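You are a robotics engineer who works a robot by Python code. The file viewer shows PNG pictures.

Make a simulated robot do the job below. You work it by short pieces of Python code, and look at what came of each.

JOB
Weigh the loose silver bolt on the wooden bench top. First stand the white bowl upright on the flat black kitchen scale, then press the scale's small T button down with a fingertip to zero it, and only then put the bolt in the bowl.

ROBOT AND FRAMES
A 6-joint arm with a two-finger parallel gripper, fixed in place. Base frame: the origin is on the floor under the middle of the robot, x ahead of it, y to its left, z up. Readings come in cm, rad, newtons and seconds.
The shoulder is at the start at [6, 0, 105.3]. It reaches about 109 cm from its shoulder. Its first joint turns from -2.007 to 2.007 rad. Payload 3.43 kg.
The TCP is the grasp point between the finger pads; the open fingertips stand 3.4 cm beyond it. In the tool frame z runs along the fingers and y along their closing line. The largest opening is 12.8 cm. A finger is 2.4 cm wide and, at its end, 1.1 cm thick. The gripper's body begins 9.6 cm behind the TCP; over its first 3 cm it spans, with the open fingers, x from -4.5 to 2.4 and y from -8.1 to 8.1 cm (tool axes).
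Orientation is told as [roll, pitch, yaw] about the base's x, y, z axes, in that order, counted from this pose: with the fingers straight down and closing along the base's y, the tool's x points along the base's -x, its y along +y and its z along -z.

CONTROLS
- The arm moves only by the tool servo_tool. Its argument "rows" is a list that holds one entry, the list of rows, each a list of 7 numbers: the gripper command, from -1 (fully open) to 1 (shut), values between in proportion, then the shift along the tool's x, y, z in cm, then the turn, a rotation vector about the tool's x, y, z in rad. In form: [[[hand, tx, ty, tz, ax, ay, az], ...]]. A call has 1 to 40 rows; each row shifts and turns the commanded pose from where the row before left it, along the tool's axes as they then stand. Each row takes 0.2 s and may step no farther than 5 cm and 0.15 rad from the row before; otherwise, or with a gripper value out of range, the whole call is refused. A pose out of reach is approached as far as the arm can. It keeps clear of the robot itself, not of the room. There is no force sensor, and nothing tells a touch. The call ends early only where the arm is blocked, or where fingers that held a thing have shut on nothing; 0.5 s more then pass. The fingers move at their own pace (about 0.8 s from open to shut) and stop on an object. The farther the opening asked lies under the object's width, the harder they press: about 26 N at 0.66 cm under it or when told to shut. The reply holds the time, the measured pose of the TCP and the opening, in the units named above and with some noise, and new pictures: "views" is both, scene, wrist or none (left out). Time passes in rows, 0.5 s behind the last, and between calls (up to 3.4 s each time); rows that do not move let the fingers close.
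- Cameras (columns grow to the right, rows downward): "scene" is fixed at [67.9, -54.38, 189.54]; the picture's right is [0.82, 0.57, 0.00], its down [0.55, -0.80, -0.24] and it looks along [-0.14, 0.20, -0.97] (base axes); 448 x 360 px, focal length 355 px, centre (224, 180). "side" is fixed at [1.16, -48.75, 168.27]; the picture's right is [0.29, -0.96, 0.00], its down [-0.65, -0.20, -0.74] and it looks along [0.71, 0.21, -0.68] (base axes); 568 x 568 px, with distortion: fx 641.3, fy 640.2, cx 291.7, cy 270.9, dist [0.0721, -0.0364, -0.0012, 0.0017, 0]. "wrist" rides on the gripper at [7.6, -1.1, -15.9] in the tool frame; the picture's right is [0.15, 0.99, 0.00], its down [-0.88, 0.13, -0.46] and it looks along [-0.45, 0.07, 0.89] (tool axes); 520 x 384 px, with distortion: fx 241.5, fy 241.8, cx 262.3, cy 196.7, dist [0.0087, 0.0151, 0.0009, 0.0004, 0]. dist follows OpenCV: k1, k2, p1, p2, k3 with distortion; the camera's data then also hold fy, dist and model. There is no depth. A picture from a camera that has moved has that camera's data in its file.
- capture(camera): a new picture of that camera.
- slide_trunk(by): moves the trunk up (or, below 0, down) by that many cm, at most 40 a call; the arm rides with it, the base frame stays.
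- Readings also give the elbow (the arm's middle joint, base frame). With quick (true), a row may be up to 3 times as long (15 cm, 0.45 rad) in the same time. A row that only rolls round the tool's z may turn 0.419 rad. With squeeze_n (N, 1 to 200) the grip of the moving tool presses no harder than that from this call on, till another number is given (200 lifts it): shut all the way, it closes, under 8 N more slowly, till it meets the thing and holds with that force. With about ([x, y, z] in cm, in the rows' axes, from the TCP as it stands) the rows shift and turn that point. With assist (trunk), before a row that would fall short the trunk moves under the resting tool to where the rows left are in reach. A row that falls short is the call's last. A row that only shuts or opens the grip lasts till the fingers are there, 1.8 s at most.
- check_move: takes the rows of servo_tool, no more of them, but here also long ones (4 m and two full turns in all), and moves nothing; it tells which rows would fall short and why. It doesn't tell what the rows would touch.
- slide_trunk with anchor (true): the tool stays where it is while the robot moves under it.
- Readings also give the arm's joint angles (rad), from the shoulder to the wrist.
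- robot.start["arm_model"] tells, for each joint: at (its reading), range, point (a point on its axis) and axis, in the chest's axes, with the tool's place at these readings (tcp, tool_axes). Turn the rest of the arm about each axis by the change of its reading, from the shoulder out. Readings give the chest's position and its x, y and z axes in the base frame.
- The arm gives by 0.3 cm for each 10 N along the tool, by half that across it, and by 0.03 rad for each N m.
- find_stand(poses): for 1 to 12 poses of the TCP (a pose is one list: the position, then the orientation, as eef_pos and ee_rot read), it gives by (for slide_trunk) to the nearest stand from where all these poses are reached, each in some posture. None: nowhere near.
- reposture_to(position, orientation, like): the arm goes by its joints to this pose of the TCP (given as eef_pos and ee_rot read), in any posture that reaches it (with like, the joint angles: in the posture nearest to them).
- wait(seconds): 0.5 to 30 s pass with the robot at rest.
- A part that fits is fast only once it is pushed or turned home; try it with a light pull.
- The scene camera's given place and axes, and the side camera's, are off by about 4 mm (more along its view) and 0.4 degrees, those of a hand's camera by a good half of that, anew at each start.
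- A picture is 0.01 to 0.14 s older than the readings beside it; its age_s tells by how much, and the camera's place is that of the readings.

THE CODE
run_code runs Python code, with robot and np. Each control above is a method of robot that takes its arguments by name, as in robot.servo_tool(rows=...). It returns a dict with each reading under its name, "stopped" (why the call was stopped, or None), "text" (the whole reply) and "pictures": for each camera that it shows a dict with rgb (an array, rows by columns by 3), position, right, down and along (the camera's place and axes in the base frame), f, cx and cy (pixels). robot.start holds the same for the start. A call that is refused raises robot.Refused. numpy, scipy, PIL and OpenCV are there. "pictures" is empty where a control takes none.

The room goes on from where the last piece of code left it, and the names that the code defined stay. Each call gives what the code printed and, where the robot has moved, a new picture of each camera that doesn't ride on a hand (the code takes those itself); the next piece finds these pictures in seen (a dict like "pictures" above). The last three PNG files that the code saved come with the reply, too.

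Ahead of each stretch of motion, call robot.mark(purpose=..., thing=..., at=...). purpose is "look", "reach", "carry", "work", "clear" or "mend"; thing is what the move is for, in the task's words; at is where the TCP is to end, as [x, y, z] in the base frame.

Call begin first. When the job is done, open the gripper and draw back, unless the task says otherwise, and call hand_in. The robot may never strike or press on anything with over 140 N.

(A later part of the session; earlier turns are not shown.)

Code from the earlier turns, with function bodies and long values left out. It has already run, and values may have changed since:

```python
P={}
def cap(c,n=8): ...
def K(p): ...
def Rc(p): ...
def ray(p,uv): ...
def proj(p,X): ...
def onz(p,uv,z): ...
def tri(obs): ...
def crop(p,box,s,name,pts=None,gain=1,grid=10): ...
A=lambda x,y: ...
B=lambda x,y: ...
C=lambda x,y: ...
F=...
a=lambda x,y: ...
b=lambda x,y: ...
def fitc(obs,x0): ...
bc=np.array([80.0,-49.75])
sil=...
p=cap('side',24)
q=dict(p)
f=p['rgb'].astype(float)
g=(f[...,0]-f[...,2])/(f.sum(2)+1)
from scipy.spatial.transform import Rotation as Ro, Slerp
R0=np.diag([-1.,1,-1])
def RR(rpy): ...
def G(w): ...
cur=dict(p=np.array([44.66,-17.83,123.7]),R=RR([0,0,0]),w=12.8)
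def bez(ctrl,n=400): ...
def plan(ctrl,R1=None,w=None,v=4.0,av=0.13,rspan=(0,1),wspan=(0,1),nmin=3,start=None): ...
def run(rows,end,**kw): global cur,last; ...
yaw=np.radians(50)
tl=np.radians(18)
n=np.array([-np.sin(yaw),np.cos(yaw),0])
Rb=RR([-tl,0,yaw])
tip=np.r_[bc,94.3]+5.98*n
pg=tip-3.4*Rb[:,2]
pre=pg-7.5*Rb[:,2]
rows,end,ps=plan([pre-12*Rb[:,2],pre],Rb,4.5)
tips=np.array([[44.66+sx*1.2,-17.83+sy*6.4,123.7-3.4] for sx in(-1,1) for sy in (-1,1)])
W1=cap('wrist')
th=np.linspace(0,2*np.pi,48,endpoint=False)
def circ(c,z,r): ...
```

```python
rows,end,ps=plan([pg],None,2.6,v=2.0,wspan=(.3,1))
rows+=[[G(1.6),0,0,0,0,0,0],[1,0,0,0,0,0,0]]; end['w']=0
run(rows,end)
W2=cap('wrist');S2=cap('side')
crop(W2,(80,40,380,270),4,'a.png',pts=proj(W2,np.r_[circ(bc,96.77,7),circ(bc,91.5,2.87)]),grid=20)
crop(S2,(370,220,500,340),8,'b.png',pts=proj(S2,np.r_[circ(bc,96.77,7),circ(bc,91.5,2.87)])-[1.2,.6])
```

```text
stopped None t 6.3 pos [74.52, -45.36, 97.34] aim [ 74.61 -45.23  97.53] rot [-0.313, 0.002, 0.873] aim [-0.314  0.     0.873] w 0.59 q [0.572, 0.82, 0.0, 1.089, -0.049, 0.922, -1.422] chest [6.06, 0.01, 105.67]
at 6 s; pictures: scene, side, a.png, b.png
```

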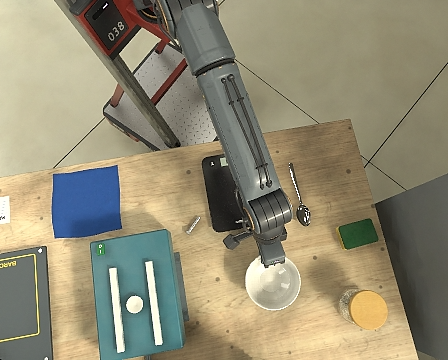

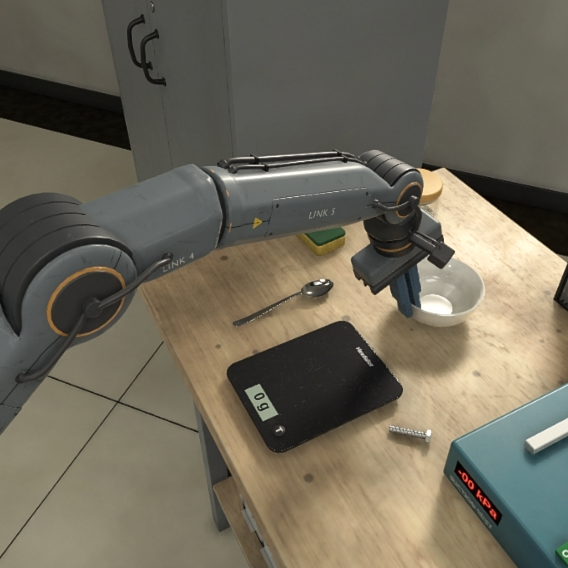

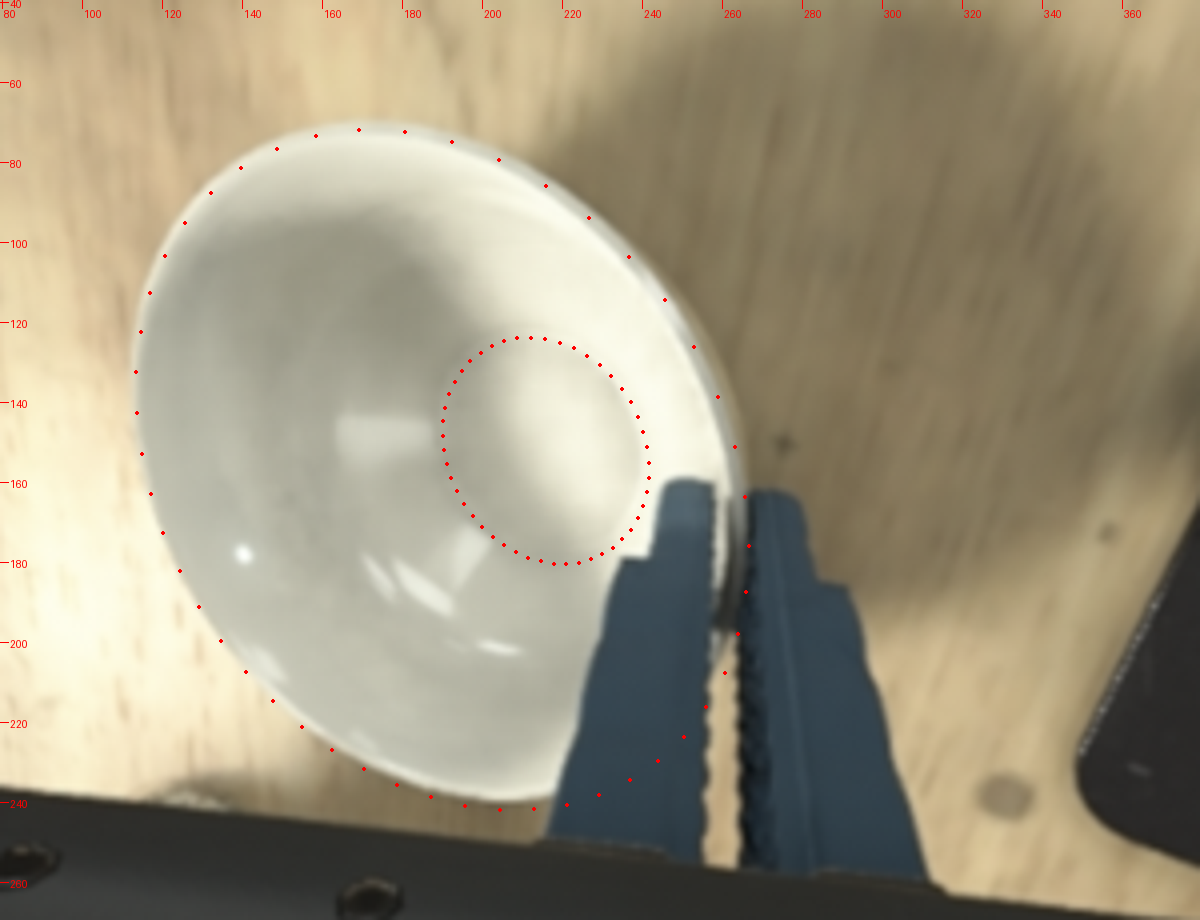

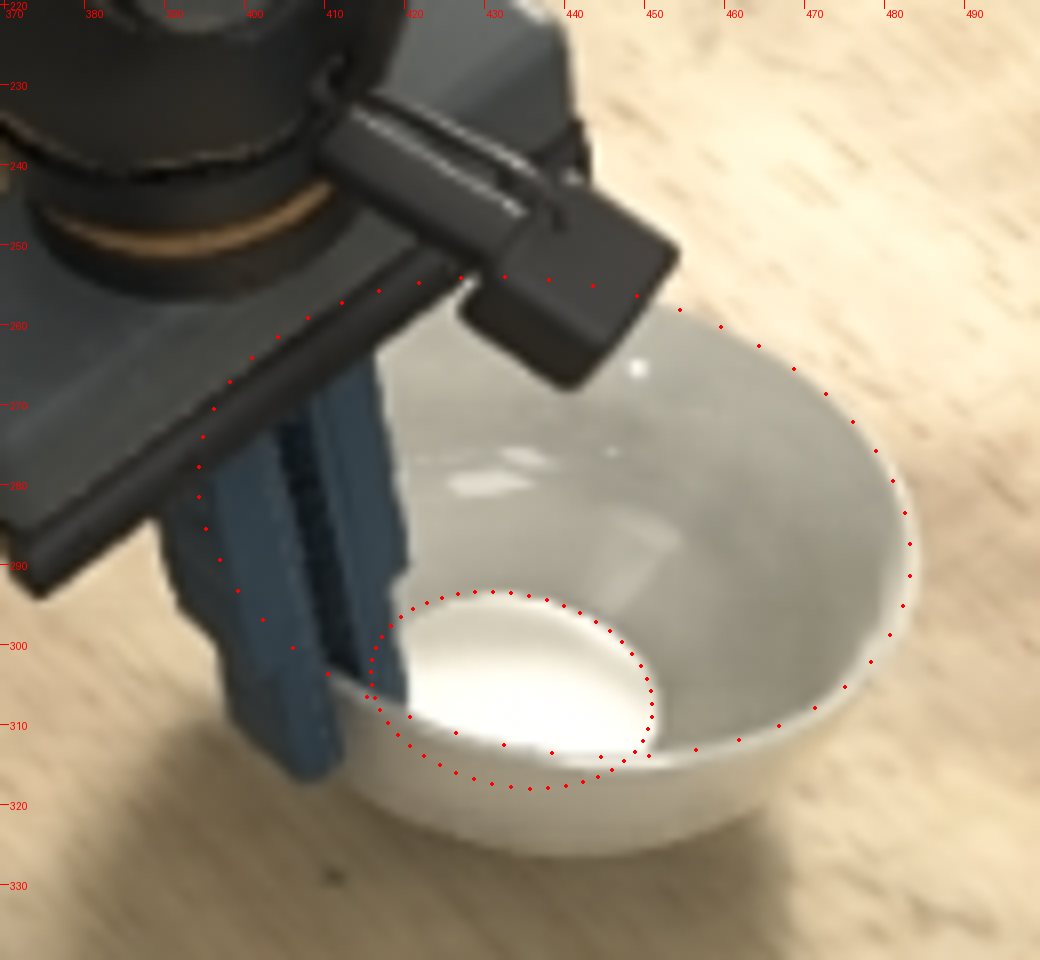

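```python
def meas(n=10):
    rs=[robot.capture(camera='wrist') for _ in range(n)]
    if 'eef_pos' not in rs[0]:
        print(rs[0].keys()); return np.array(last['eef_pos']),np.array(last['ee_rot'])
    return np.mean([r['eef_pos'] for r in rs],0),np.mean([r['ee_rot'] for r in rs],0)
pgm,rgm=meas(); print(pgm,rgm)
cur['p']=pgm
bnow=np.array([79.9,-49.95]); bt=np.array([60.0,-36.2])
pp=pgm+np.r_[bt-bnow,1.65]
robot.mark(purpose='carry',thing='white bowl',at=pp.tolist())
rows,end,ps=plan([pgm+[0,0,9],pp+[0,0,8.5],pp+[0,0,1.5]],v=2.8)
print(ps.round(1))
run(rows,end)
W3=cap('wrist');S3=cap('side')
pm,rm=meas();d=pm-pgm;print(pm,rm)
pts=np.r_[circ(bnow,96.77,7),circ(bnow,91.5,2.87)]+d
crop(W3,(80,40,380,270),4,'a.png',pts=proj(W3,pts),grid=20)
crop(S3,(215,270,415,460),5,'b.png',pts=proj(S3,pts)-[1.2,.6])
```

```text
dict_keys(['stopped', 'text', 'taken', 'pictures'])
[ 74.52 -45.36  97.34] [-0.313  0.002  0.873]
[[ 74.5 -45.4  97.7]
 [ 74.3 -45.2  98.9]
 [ 73.6 -44.7 100.4]
 [ 72.2 -43.8 102. ]
 [ 70.4 -42.5 103.2]
 [ 68.3 -41.1 104.1]
 [ 66.2 -39.6 104.7]
 [ 64.1 -38.1 105. ]
 [ 61.9 -36.6 105. ]
 [ 59.7 -35.1 104.8]
 [ 57.7 -33.7 104.2]
 [ 56.  -32.6 103.2]
 [ 55.  -31.8 102. ]
 [ 54.6 -31.6 100.9]
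 [ 54.6 -31.6 100.5]]
stopped None t 9.7 pos [54.77, -31.37, 100.47] aim [ 54.62 -31.61 100.49] rot [-0.311, 0.002, 0.873] aim [-0.314  0.     0.873] w 0.59 q [0.553, 0.236, 0.0, 1.955, -0.073, 0.644, -1.375] chest [6.06, 0.01, 105.67]
dict_keys(['stopped', 'text', 'taken', 'pictures'])
[ 54.77 -31.37 100.47] [-0.311  0.002  0.873]
at 10 s; pictures: scene, side, a.png, b.png
```

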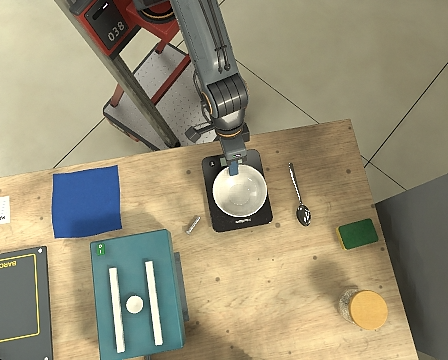

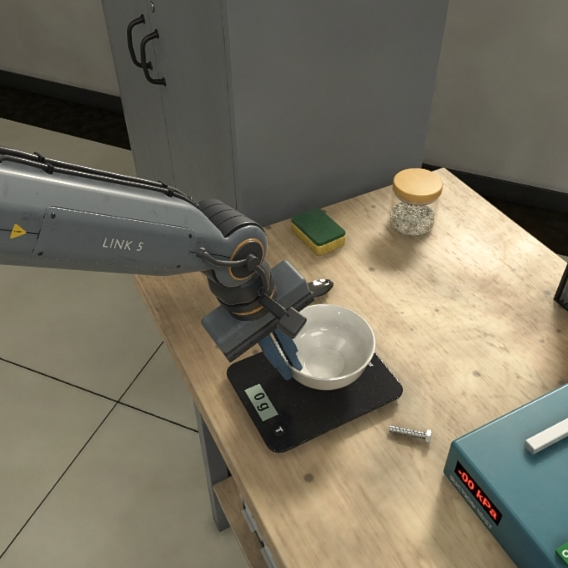

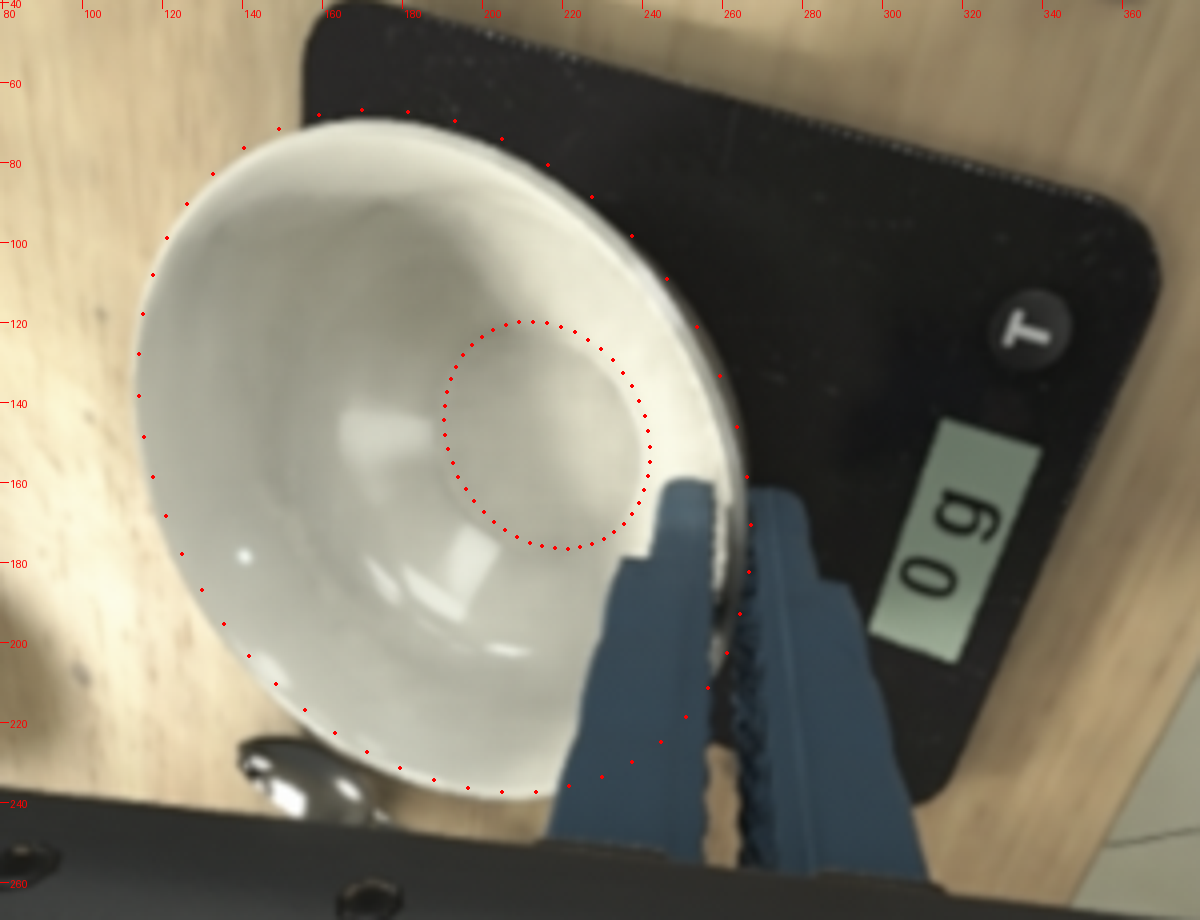

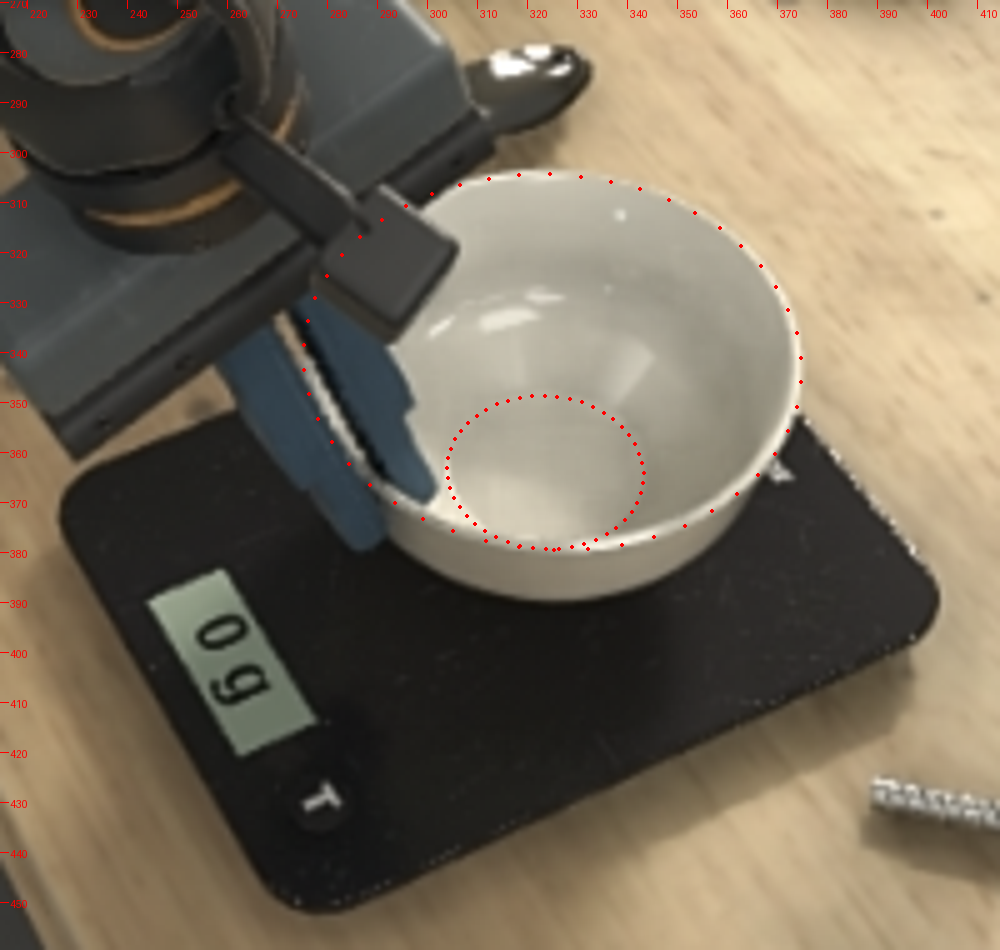

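```python
D=lambda x,y:(80+x/4-.5,40+y/4-.5)
F3={'T':D(1031,328),'d1':D(1043,450),'d2':D(956,664),'d3':D(868,632),'d4':D(942,417)}
for k,uv in F3.items():
    X,e=tri([(P[c],u) for c,u in F[k].items()]+[(W3,uv)]); print(k,X.round(2),e)
    X,e=tri([(P['wrist'],F[k]['wrist']),(W3,uv)]); print('   ',X.round(2),e)
for k,uv in {'k3':D(1005,797)}.items():
    print(tri([(P[c],u) for c,u in F[k].items()]+[(W2,uv)]))
    print(tri([(P['wrist'],F[k]['wrist']),(W2,uv)]))
print(np.array([robot.capture(camera='wrist')['pictures']['wrist']['position'] for _ in range(5)]))
for W in (W1,W2,W3): print(W['position']-Rb@np.array([7.6,-1.1,-15.9]))
print(P['wrist']['position']-R0@np.array([7.6,-1.1,-15.9]))
```

```text
T [ 48.77 -32.63  92.81] [array([ 0.5, -0.3]), array([1. , 0.2]), array([0.1, 0.3]), array([ 1.2, -1.2])]
    [ 48.81 -32.63  92.8 ] [array([0.2, 0.5]), array([ 0.7, -0.9])]
d1 [ 49.59 -29.99  92.63] [array([ 0.5, -0.2]), array([0.7, 0. ]), array([-0. ,  0.6]), array([ 1.8, -1.7])]
    [ 49.65 -29.96  92.58] [array([0.2, 0.9]), array([ 1.3, -1.2])]
d2 [ 53.95 -25.65  92.42] [array([ 0.3, -0.3]), array([0.8, 0.1]), array([-0. ,  0.6]), array([ 1.3, -0.9])]
    [ 53.96 -25.64  92.45] [array([-0. ,  0.7]), array([ 1.1, -0.7])]
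d3 [ 55.71 -27.42  92.5 ] [array([ 0.6, -0.5]), array([1., 0.]), array([-0.2, -0. ]), array([ 0.8, -0.7])]
    [ 55.77 -27.38  92.49] [array([-0. ,  0.3]), array([ 0.4, -0.2])]
d4 [ 51.36 -31.77  92.54] [array([ 0.7, -0.5]), array([1.2, 0. ]), array([0. , 0.3]), array([ 1.4, -1.7])]
    [ 51.4  -31.72  92.63] [array([0.1, 0.7]), array([ 1. , -0.9])]
(array([ 73.66443449, -36.35112709,  90.69551485]), [array([ 0.7, -0.2]), array([1.6, 0.9]), array([0.1, 0.5]), array([2.1, 0.3])])
(array([ 73.80147882, -36.41904702,  90.51103333]), [array([0.1, 0.4]), array([ 0.7, -0.8])])
[[ 47.06 -34.82 116.2 ]
 [ 47.06 -34.82 116.2 ]
 [ 47.06 -34.82 116.2 ]
 [ 47.06 -34.82 116.2 ]
 [ 47.06 -34.82 116.2 ]]
[ 72.77763907 -43.87385565 104.7382827 ]
[ 74.61763907 -45.48385565  97.3982827 ]
[ 54.90763907 -31.48385565 100.7382827 ]
[ 44.63 -17.76 123.9 ]
at 10 s; pictures: none, as the robot has not moved
```

```python
cur['p']=np.array([54.72,-31.45,100.5])
rows,end,ps=plan([cur['p']+[0,0,-1.5]],v=0.45)
run(rows,end)
W4=cap('wrist')
crop(W4,(80,40,380,270),3,'a.png',grid=20)
```

```text
stopped None t 10.9 pos [54.71, -31.38, 99.18] aim [ 54.72 -31.45  99.  ] rot [-0.311, 0.002, 0.873] aim [-0.314  0.     0.873] w 0.59 q [0.555, 0.253, 0.0, 1.97, -0.075, 0.613, -1.374] chest [6.06, 0.01, 105.67]
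at 11 s; pictures: scene, side, a.png
```

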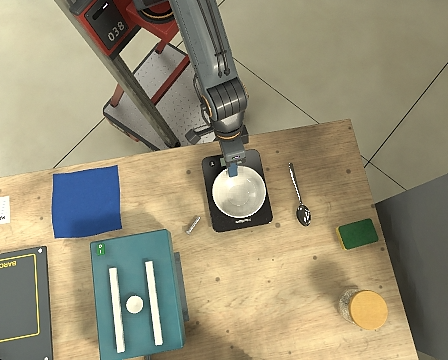

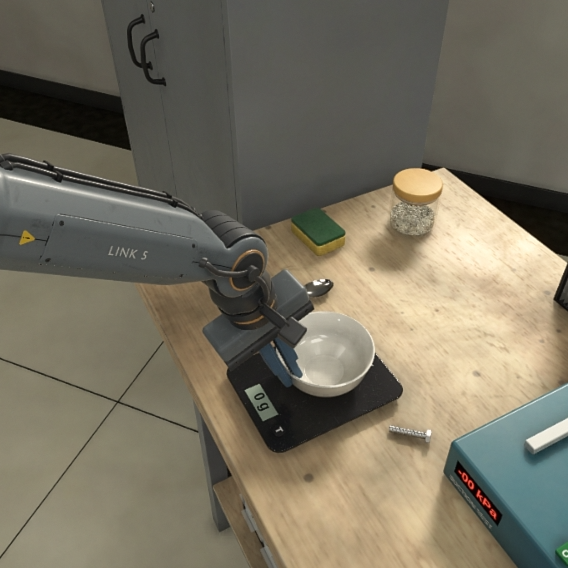

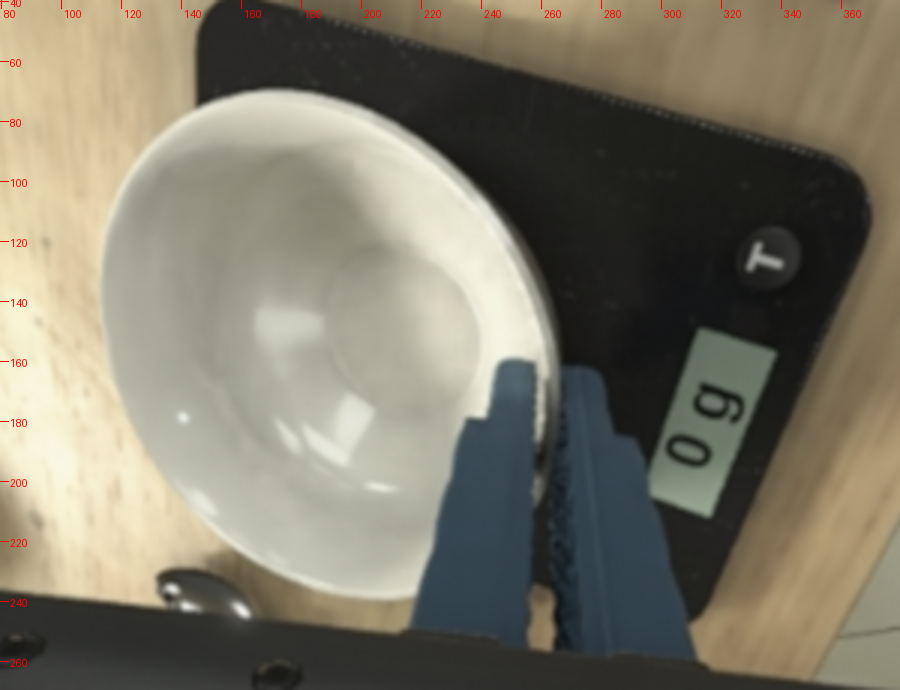

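```python
cur['p']=np.array([54.72,-31.42,99.13])
rows,end,ps=plan([cur['p']+[0,0,-0.25]],v=0.15,nmin=2)
run(rows,end)
W4=cap('wrist')
crop(W4,(80,40,380,270),3,'a.png',grid=20)
```

```text
stopped None t 11.3 pos [54.61, -31.58, 98.95] aim [ 54.72 -31.42  98.88] rot [-0.313, 0.002, 0.873] aim [-0.314  0.     0.873] w 0.59 q [0.555, 0.253, 0.0, 1.974, -0.079, 0.607, -1.372] chest [6.04, 0.02, 105.67]
at 11 s; pictures: scene, side, a.png
```

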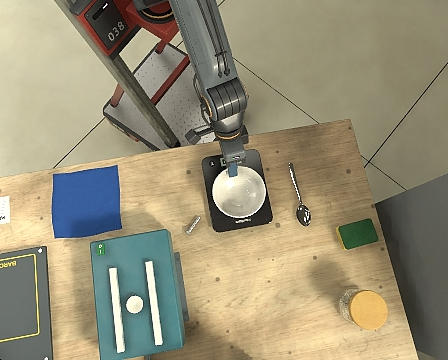

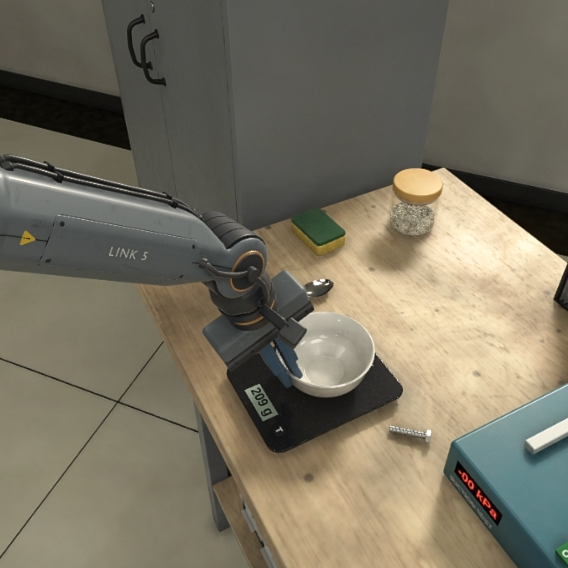

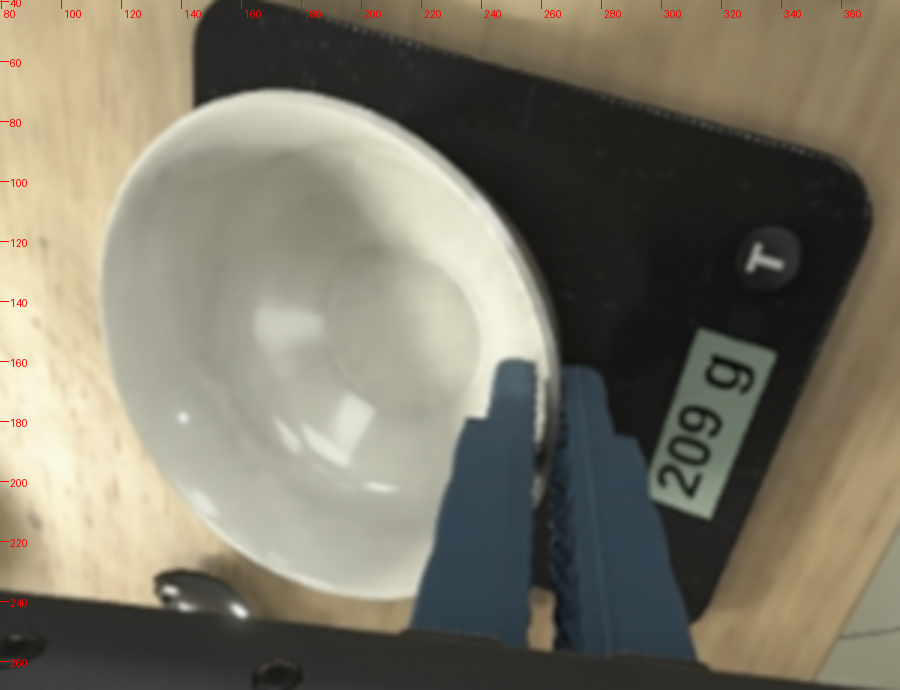

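```python
cur['p']=np.array([54.66,-31.48,98.95])
up=cur['p']-4.5*Rb[:,2]
robot.mark(purpose='clear',thing='white bowl',at=up.tolist())
cur['w']=3.0
rows,end,ps=plan([up],v=1.8)
run([[G(3.0),0,0,0,0,0,0]]+rows,end)
T=np.array([48.77,-32.63,92.8])
Rt=RR([0,0,np.radians(70)])
above=T+[0,0,3.4+1.5]
robot.mark(purpose='reach',thing="scale's T button",at=above.tolist())
rows,end,ps=plan([up+[-2,0.8,2.0],above+[0,0,7],above],Rt,0,v=2.2,rspan=(0,.75),wspan=(.1,.6))
print(ps.round(1))
run(rows,end)
W5=cap('wrist');S5=cap('side')
crop(W5,(160,80,360,240),5,'a.png',grid=20,pts=proj(W5,circ(T,92.8,.95)),gain=1.5)
crop(S5,(215,340,345,460),8,'b.png',gain=1.5)
```

```text
stopped None t 13.1 pos [53.52, -30.52, 103.29] aim [ 53.59 -30.59 103.23] rot [-0.317, 0.003, 0.873] aim [-0.314  0.     0.873] w 3.01 q [0.55, 0.171, 0.0, 1.97, -0.073, 0.689, -1.374] chest [6.05, 0.02, 105.67]
[[ 53.1 -30.5 103.6]
 [ 51.7 -30.7 104.2]
 [ 50.1 -31.5 103.5]
 [ 49.3 -32.2 101.9]
 [ 48.9 -32.5  99.9]
 [ 48.8 -32.6  98.3]
 [ 48.8 -32.6  97.7]]
stopped None t 14.9 pos [48.94, -32.78, 97.48] aim [ 48.77 -32.63  97.7 ] rot [0.003, -0.001, 1.224] aim [0.    0.    1.222] w 0.01 q [0.653, 0.335, 0.0, 1.864, 0.0, 0.944, -1.876] chest [6.05, 0.02, 105.67]
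at 15 s; pictures: scene, side, a.png, b.png
```

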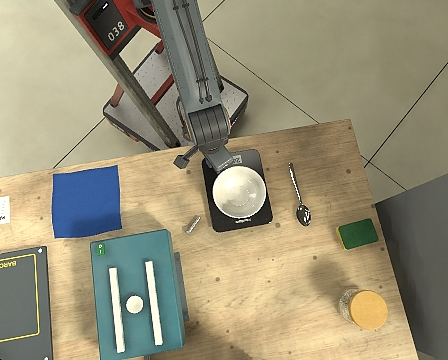

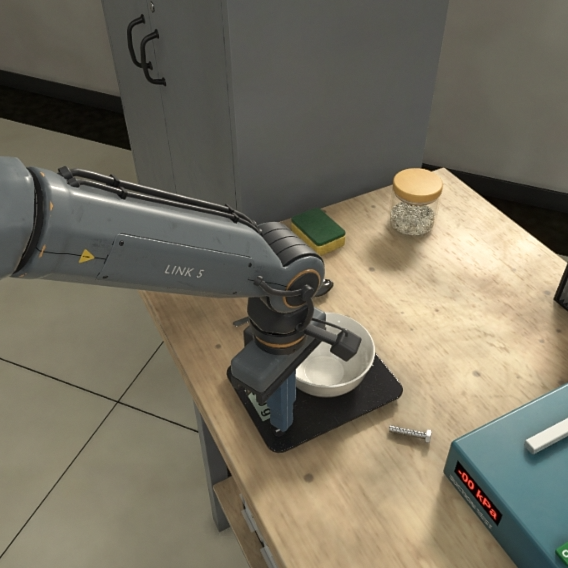

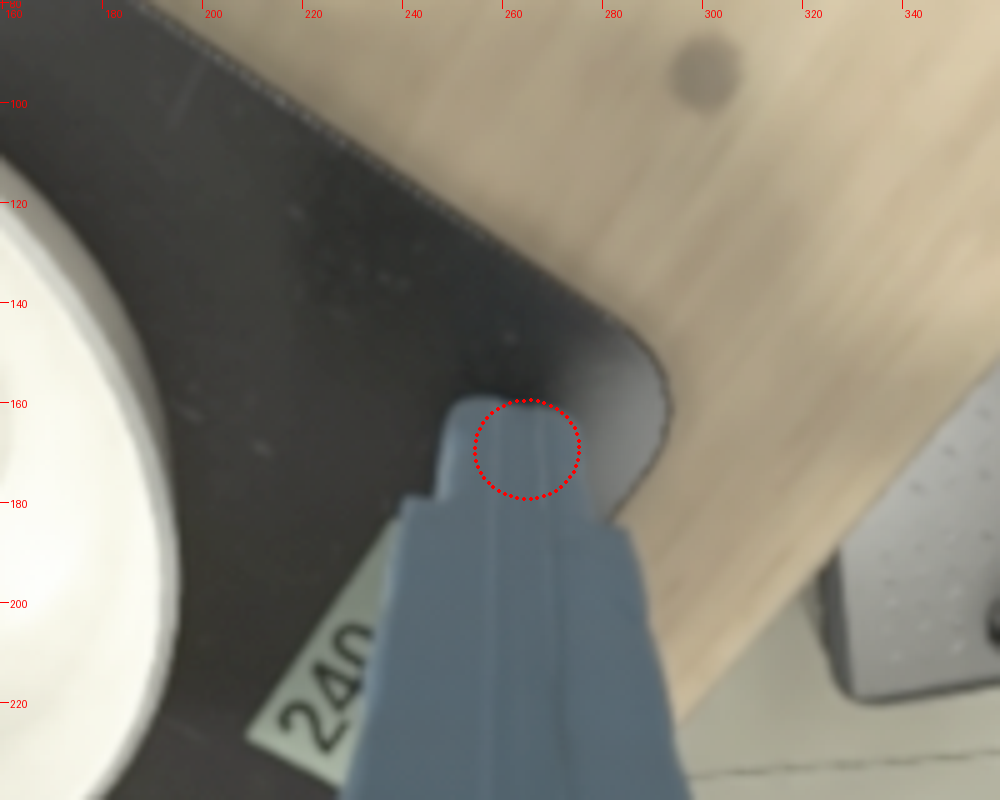

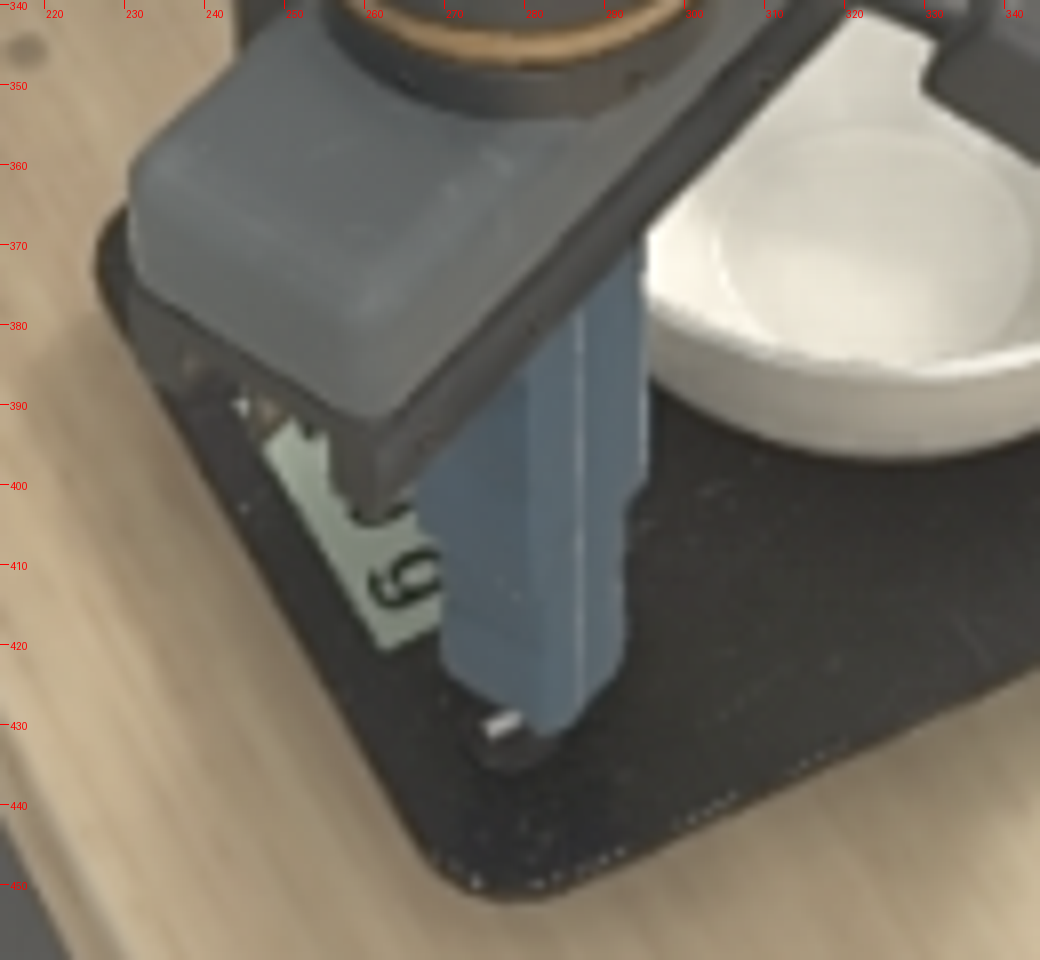

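```python
print(W5['position']-Rt@np.array([7.6,-1.1,-15.9]))
cur['p']=np.array([48.92,-32.76,97.55])
pr=np.array([48.77,-32.63,95.85])
robot.mark(purpose='work',thing="scale's T button",at=pr.tolist())
rows,end,ps=plan([pr],v=0.55)
run(rows,end)
W6=cap('wrist',3);S6=cap('side',3)
print(W6['position']-Rt@np.array([7.6,-1.1,-15.9]))
crop(W6,(160,100,360,260),4,'a.png',grid=20,gain=1.5)
crop(S6,(215,340,345,460),8,'b.png',gain=1.5)
```

```text
[ 49.01569121 -32.85211392  97.54      ]
stopped None t 16.2 pos [48.57, -32.58, 95.9] aim [ 48.77 -32.63  95.85] rot [0.003, -0.001, 1.224] aim [0.    0.    1.222] w 0.01 q [0.653, 0.346, 0.0, 1.89, 0.0, 0.906, -1.874] chest [6.06, 0.01, 105.67]
[ 48.74569121 -32.66211392  96.14      ]
at 16 s; pictures: scene, side, a.png, b.png
```

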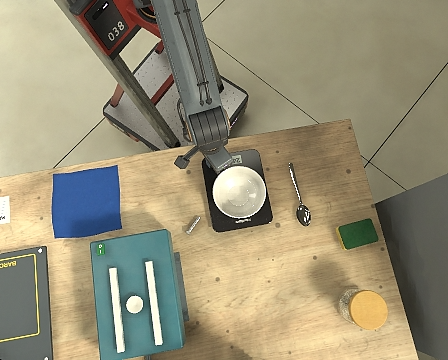

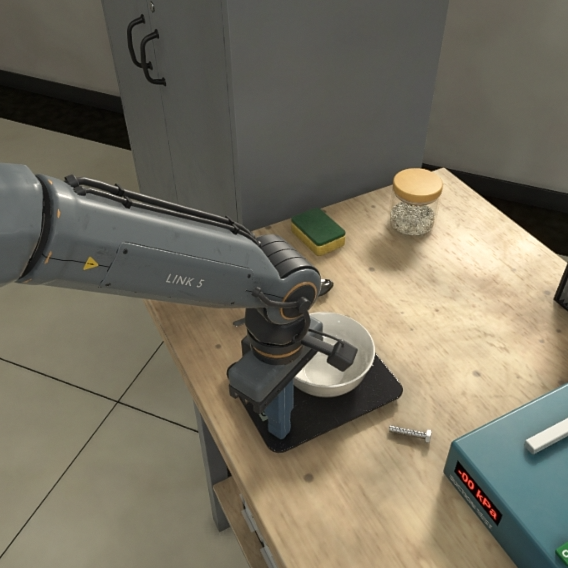

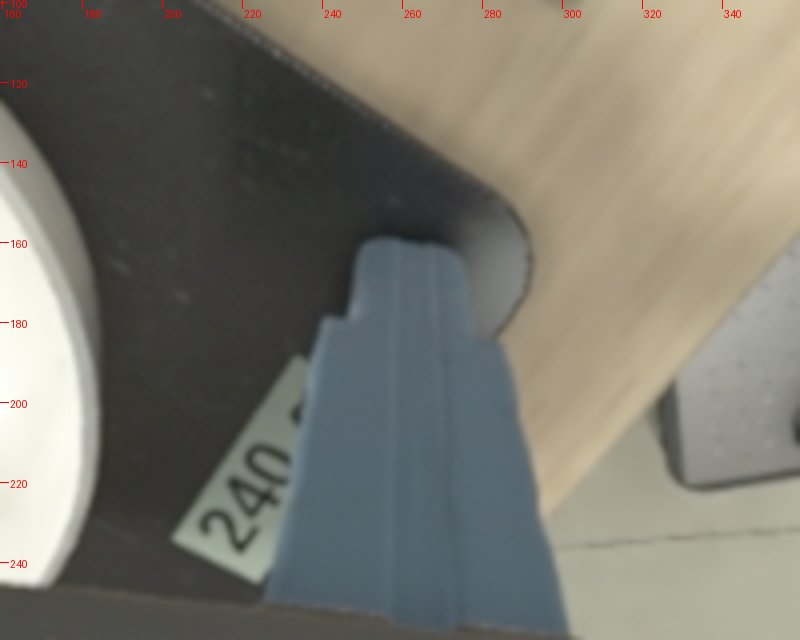

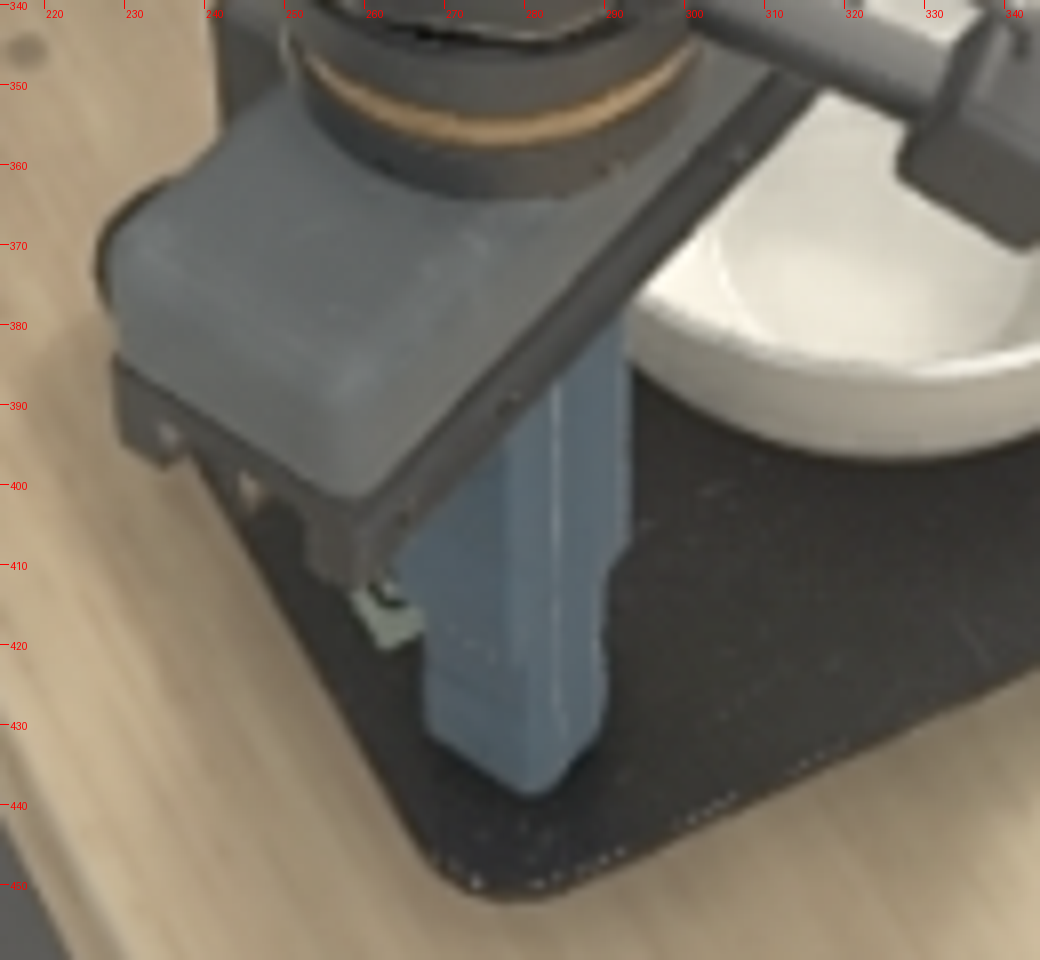

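```python
AM=robot.start['arm_model']
def fk(q):
    p=np.array(AM['tcp'],float)
    for i in range(6,-1,-1):
        ax=np.array(AM['axis'][i]);o=np.array(AM['point'][i])
        p=o+Ro.from_rotvec(ax*(q[i]-AM['at'][i])).apply(p-o)
    return p+[6.05,0.02,105.67]
for q in [[0.433, -0.089, 0.0, 1.735, 0.0, 1.496, -0.433],[0.567, 0.707, 0.0, 1.115, -0.045, 1.007, -1.422],[0.572, 0.82, 0.0, 1.089, -0.049, 0.922, -1.422],[0.553, 0.236, 0.0, 1.955, -0.073, 0.644, -1.375],[0.555, 0.253, 0.0, 1.97, -0.075, 0.613, -1.374],[0.555, 0.253, 0.0, 1.974, -0.079, 0.607, -1.372],[0.55, 0.171, 0.0, 1.97, -0.073, 0.689, -1.374],[0.653, 0.335, 0.0, 1.864, 0.0, 0.944, -1.876],last['joint angles']]: print(fk(q).round(2))
E=lambda x,y:(215+x/8-.5,340+y/8-.5)
for z in (94.1,92.8,92.5): print(z,proj(S6,np.array([48.77,-32.63,z])+1.2*Rt[:,0]+.8*Rt[:,1]))
print(E(553,735),E(533,796))
print(last['text'])
```

```text
[ 44.66 -17.83 123.32]
[ 72.87 -43.67 104.22]
[ 74.61 -45.29  96.99]
[ 54.8  -31.37 100.19]
[ 54.72 -31.43  98.78]
[ 54.66 -31.45  98.66]
[ 53.59 -30.5  102.9 ]
[ 48.97 -32.82  97.13]
[ 48.68 -32.59  95.61]
94.1 [[283.08984168 432.87930664]]
92.8 [[283.17979565 438.37026087]]
92.5 [[283.20031585 439.62230264]]
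(283.625, 431.375) (281.125, 439.0)
time_s: 16.2
eef_pos: [48.57, -32.58, 95.9]
ee_rot: [0.003, -0.001, 1.224]
grip_width: 0.01
joint angles: [0.653, 0.346, 0.0, 1.89, 0.0, 0.906, -1.874]
elbow: [20.07, -10.86, 143.42]
joints allow a turn about the tool's z of: [4.887, -1.047]
trunk travel left (down, up): [-56.8, 22.2]
chest position: [6.06, 0.01, 105.67]
chest axes: [[1.0, 0.0, -0.0001], [0.0, 1.0, 0.0001], [0.0001, -0.0001, 1.0]]
at 16 s; pictures: none, as the robot has not moved
```

```python
cur['p']=np.array([48.68,-32.6,95.95])
rows,end,ps=plan([cur['p']+[0,0,-0.25]],v=0.15,nmin=2)
run(rows,end)
print(fk(last['joint angles']))
W6=cap('wrist',3)
crop(W6,(160,100,360,260),4,'a.png',grid=20,gain=1.5)
```

```text
stopped None t 16.9 pos [48.75, -32.62, 95.87] aim [ 48.68 -32.6   95.7 ] rot [0.003, -0.001, 1.224] aim [0.    0.    1.222] w 0.01 q [0.653, 0.349, 0.0, 1.892, 0.0, 0.902, -1.874] chest [6.05, 0.01, 105.67]
[ 48.65755911 -32.57923202  95.37352252]
at 17 s; pictures: scene, side, a.png
```

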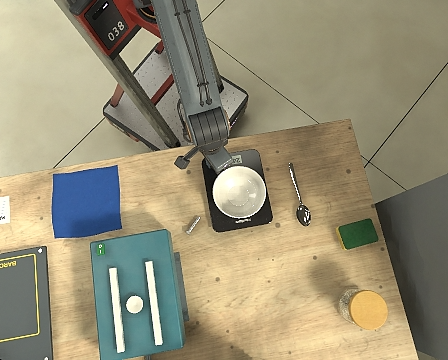

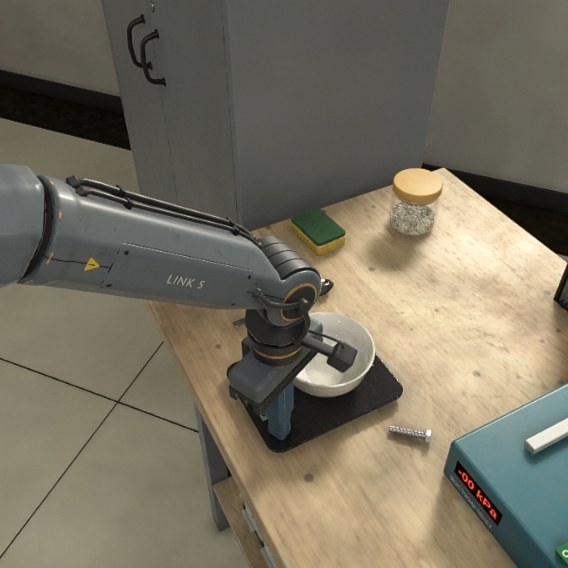

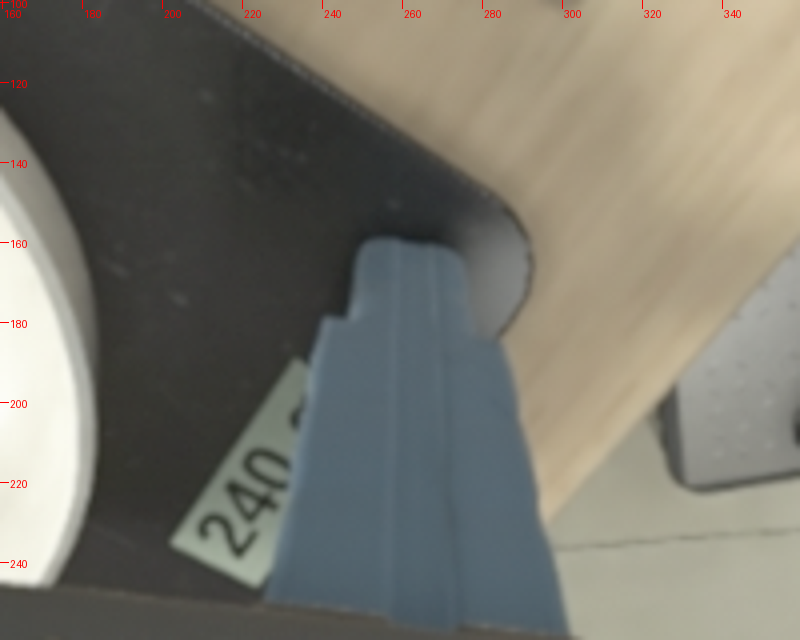

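```python
cur['p']=np.array([48.68,-32.6,95.75])
rows,end,ps=plan([cur['p']+[0,0,-0.3]],v=0.16,nmin=2)
run(rows,end)
print(fk(last['joint angles']))
W7=cap('wrist',3)
crop(W7,(160,100,360,260),4,'a.png',grid=20,gain=1.5)
```

```text
stopped None t 17.5 pos [48.68, -32.5, 95.55] aim [ 48.68 -32.6   95.45] rot [0.003, 0.001, 1.224] aim [0.    0.    1.222] w 0.01 q [0.651, 0.351, 0.0, 1.892, -0.002, 0.899, -1.873] chest [6.03, 0.03, 105.67]
[ 48.74294347 -32.55878063  95.26612768]
at 18 s; pictures: scene, side, a.png
```

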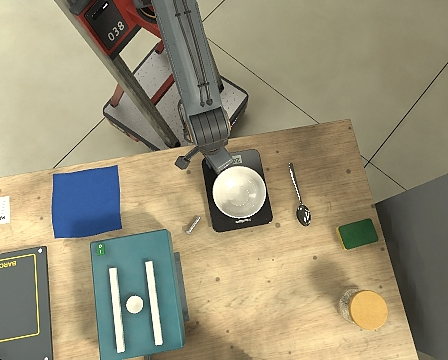

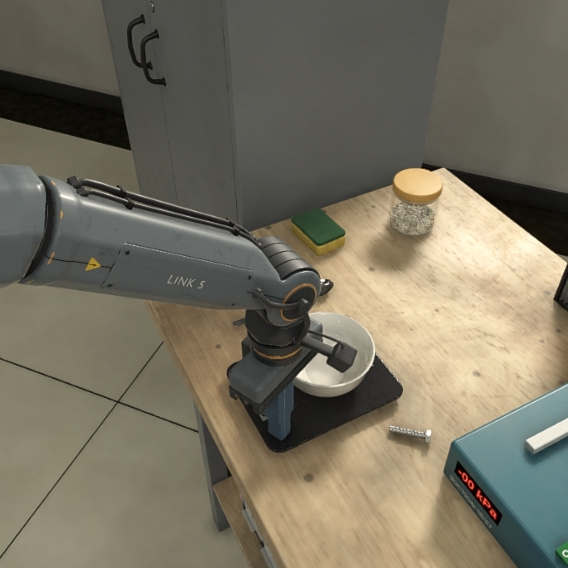

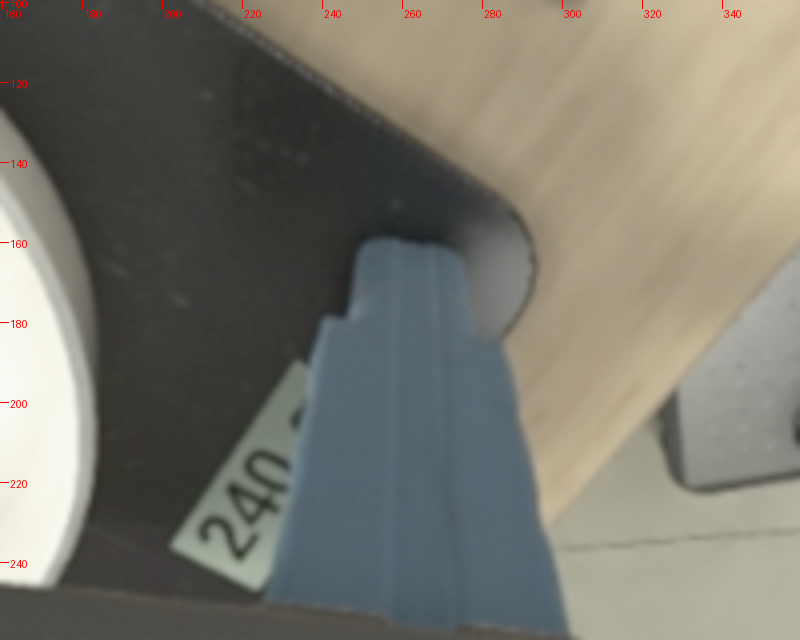

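```python
rows,end,ps=plan([cur['p']+[0,0,-0.22]],v=0.16,nmin=2)
run(rows,end)
print(fk(last['joint angles']))
W8=cap('wrist',3)
crop(W8,(160,100,360,260),4,'a.png',grid=20,gain=1.5)
```

```text
stopped None t 18.0 pos [48.67, -32.5, 95.55] aim [ 48.68 -32.6   95.23] rot [-0.001, 0.0, 1.224] aim [0.    0.    1.222] w 0.01 q [0.653, 0.349, 0.0, 1.894, 0.0, 0.895, -1.876] chest [6.04, 0.03, 105.67]
[ 48.72085267 -32.62764448  95.30274383]
at 18 s; pictures: scene, side, a.png
```

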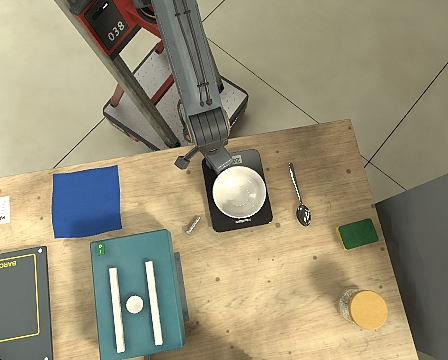

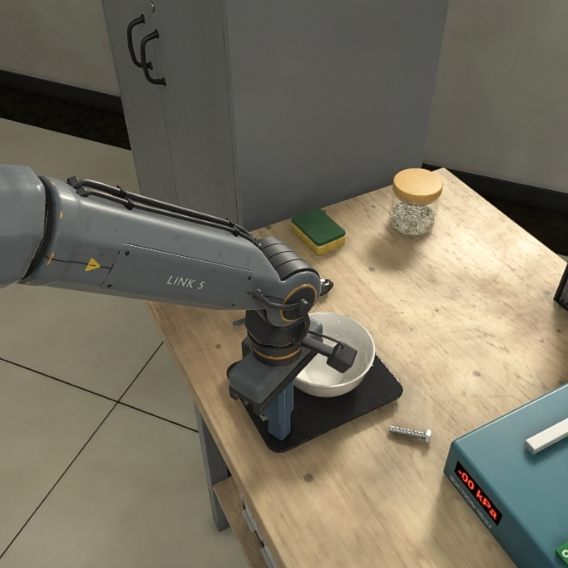

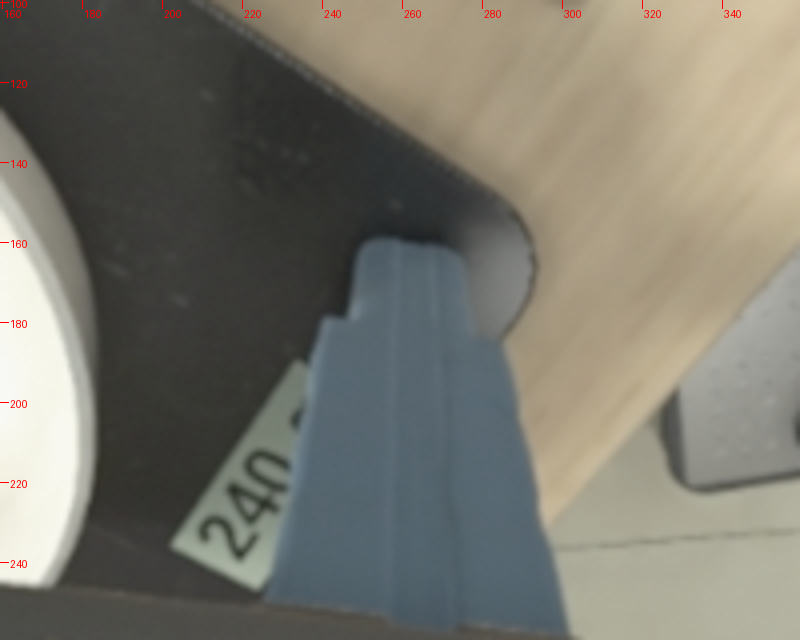

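```python
cur['p']=np.array([48.7,-32.58,95.5])
up=cur['p']+[0,0,3.0]
robot.mark(purpose='clear',thing="scale's T button",at=up.tolist())
rows,end,ps=plan([up],v=1.3)
run(rows,end)
print(fk(last['joint angles']))
W9=cap('wrist',6)
crop(W9,(0,0,520,384),2,'a.png',grid=20,gain=1.2)
```

```text
stopped None t 19.0 pos [48.72, -32.37, 98.33] aim [ 48.7  -32.58  98.5 ] rot [0.002, 0.0, 1.223] aim [0.    0.    1.222] w 0.01 q [0.649, 0.318, 0.0, 1.868, -0.002, 0.958, -1.873] chest [6.05, 0.01, 105.67]
[ 48.75479937 -32.43528097  97.90437864]
at 19 s; pictures: scene, side, a.png
```

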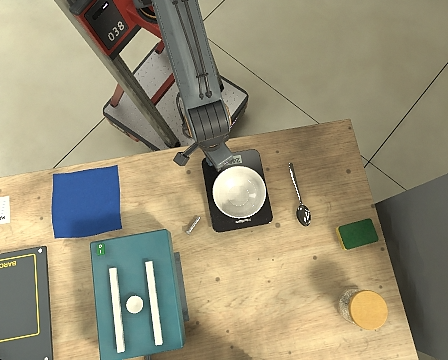

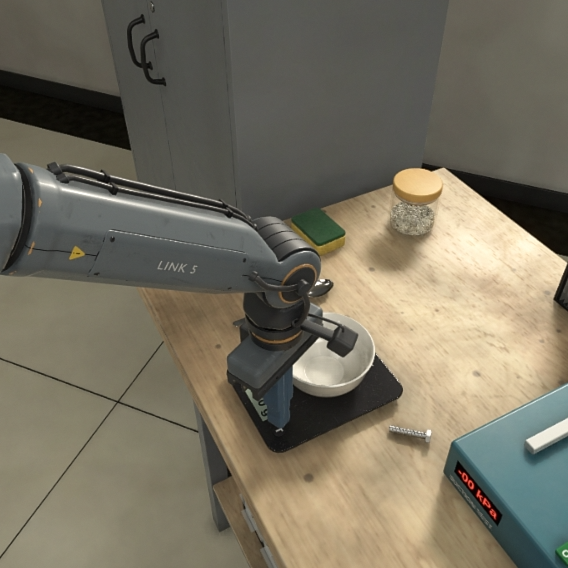

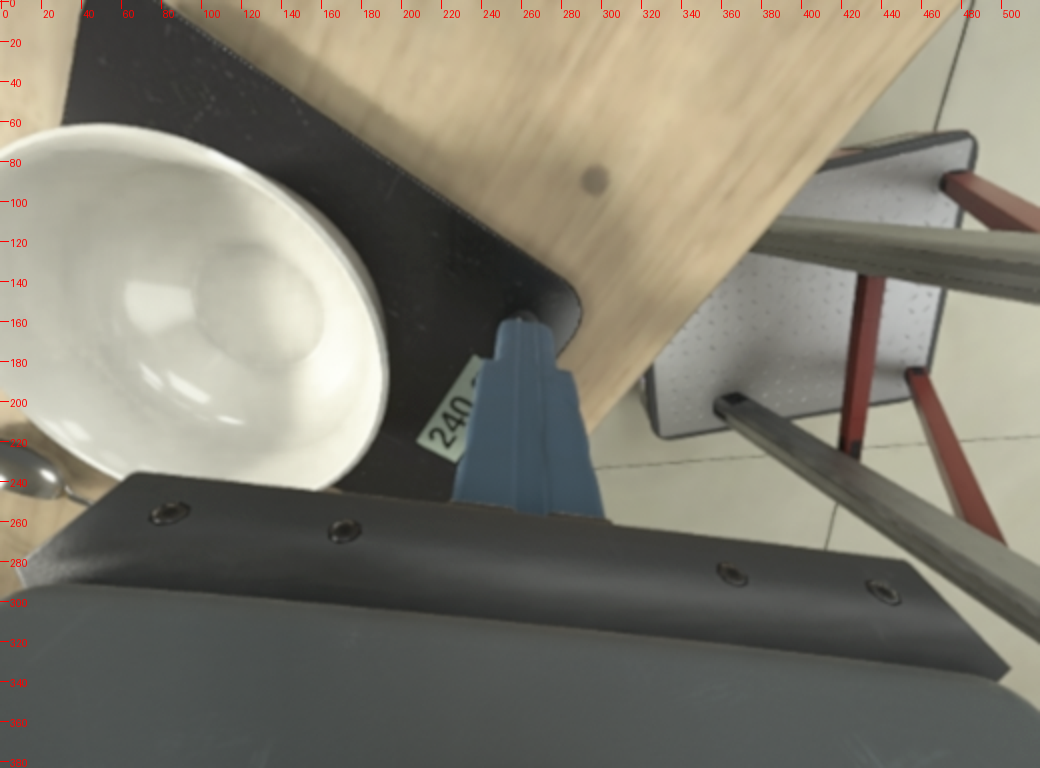

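```python
r=robot.wait(seconds=1.5); print(r['time_s'],r['eef_pos'])
W9=cap('wrist',6)
crop(W9,(160,100,360,260),4,'a.png',grid=20,gain=1.5)
```

```text
20.5 [48.73, -32.38, 98.32]
at 21 s; pictures: scene, side, a.png
```

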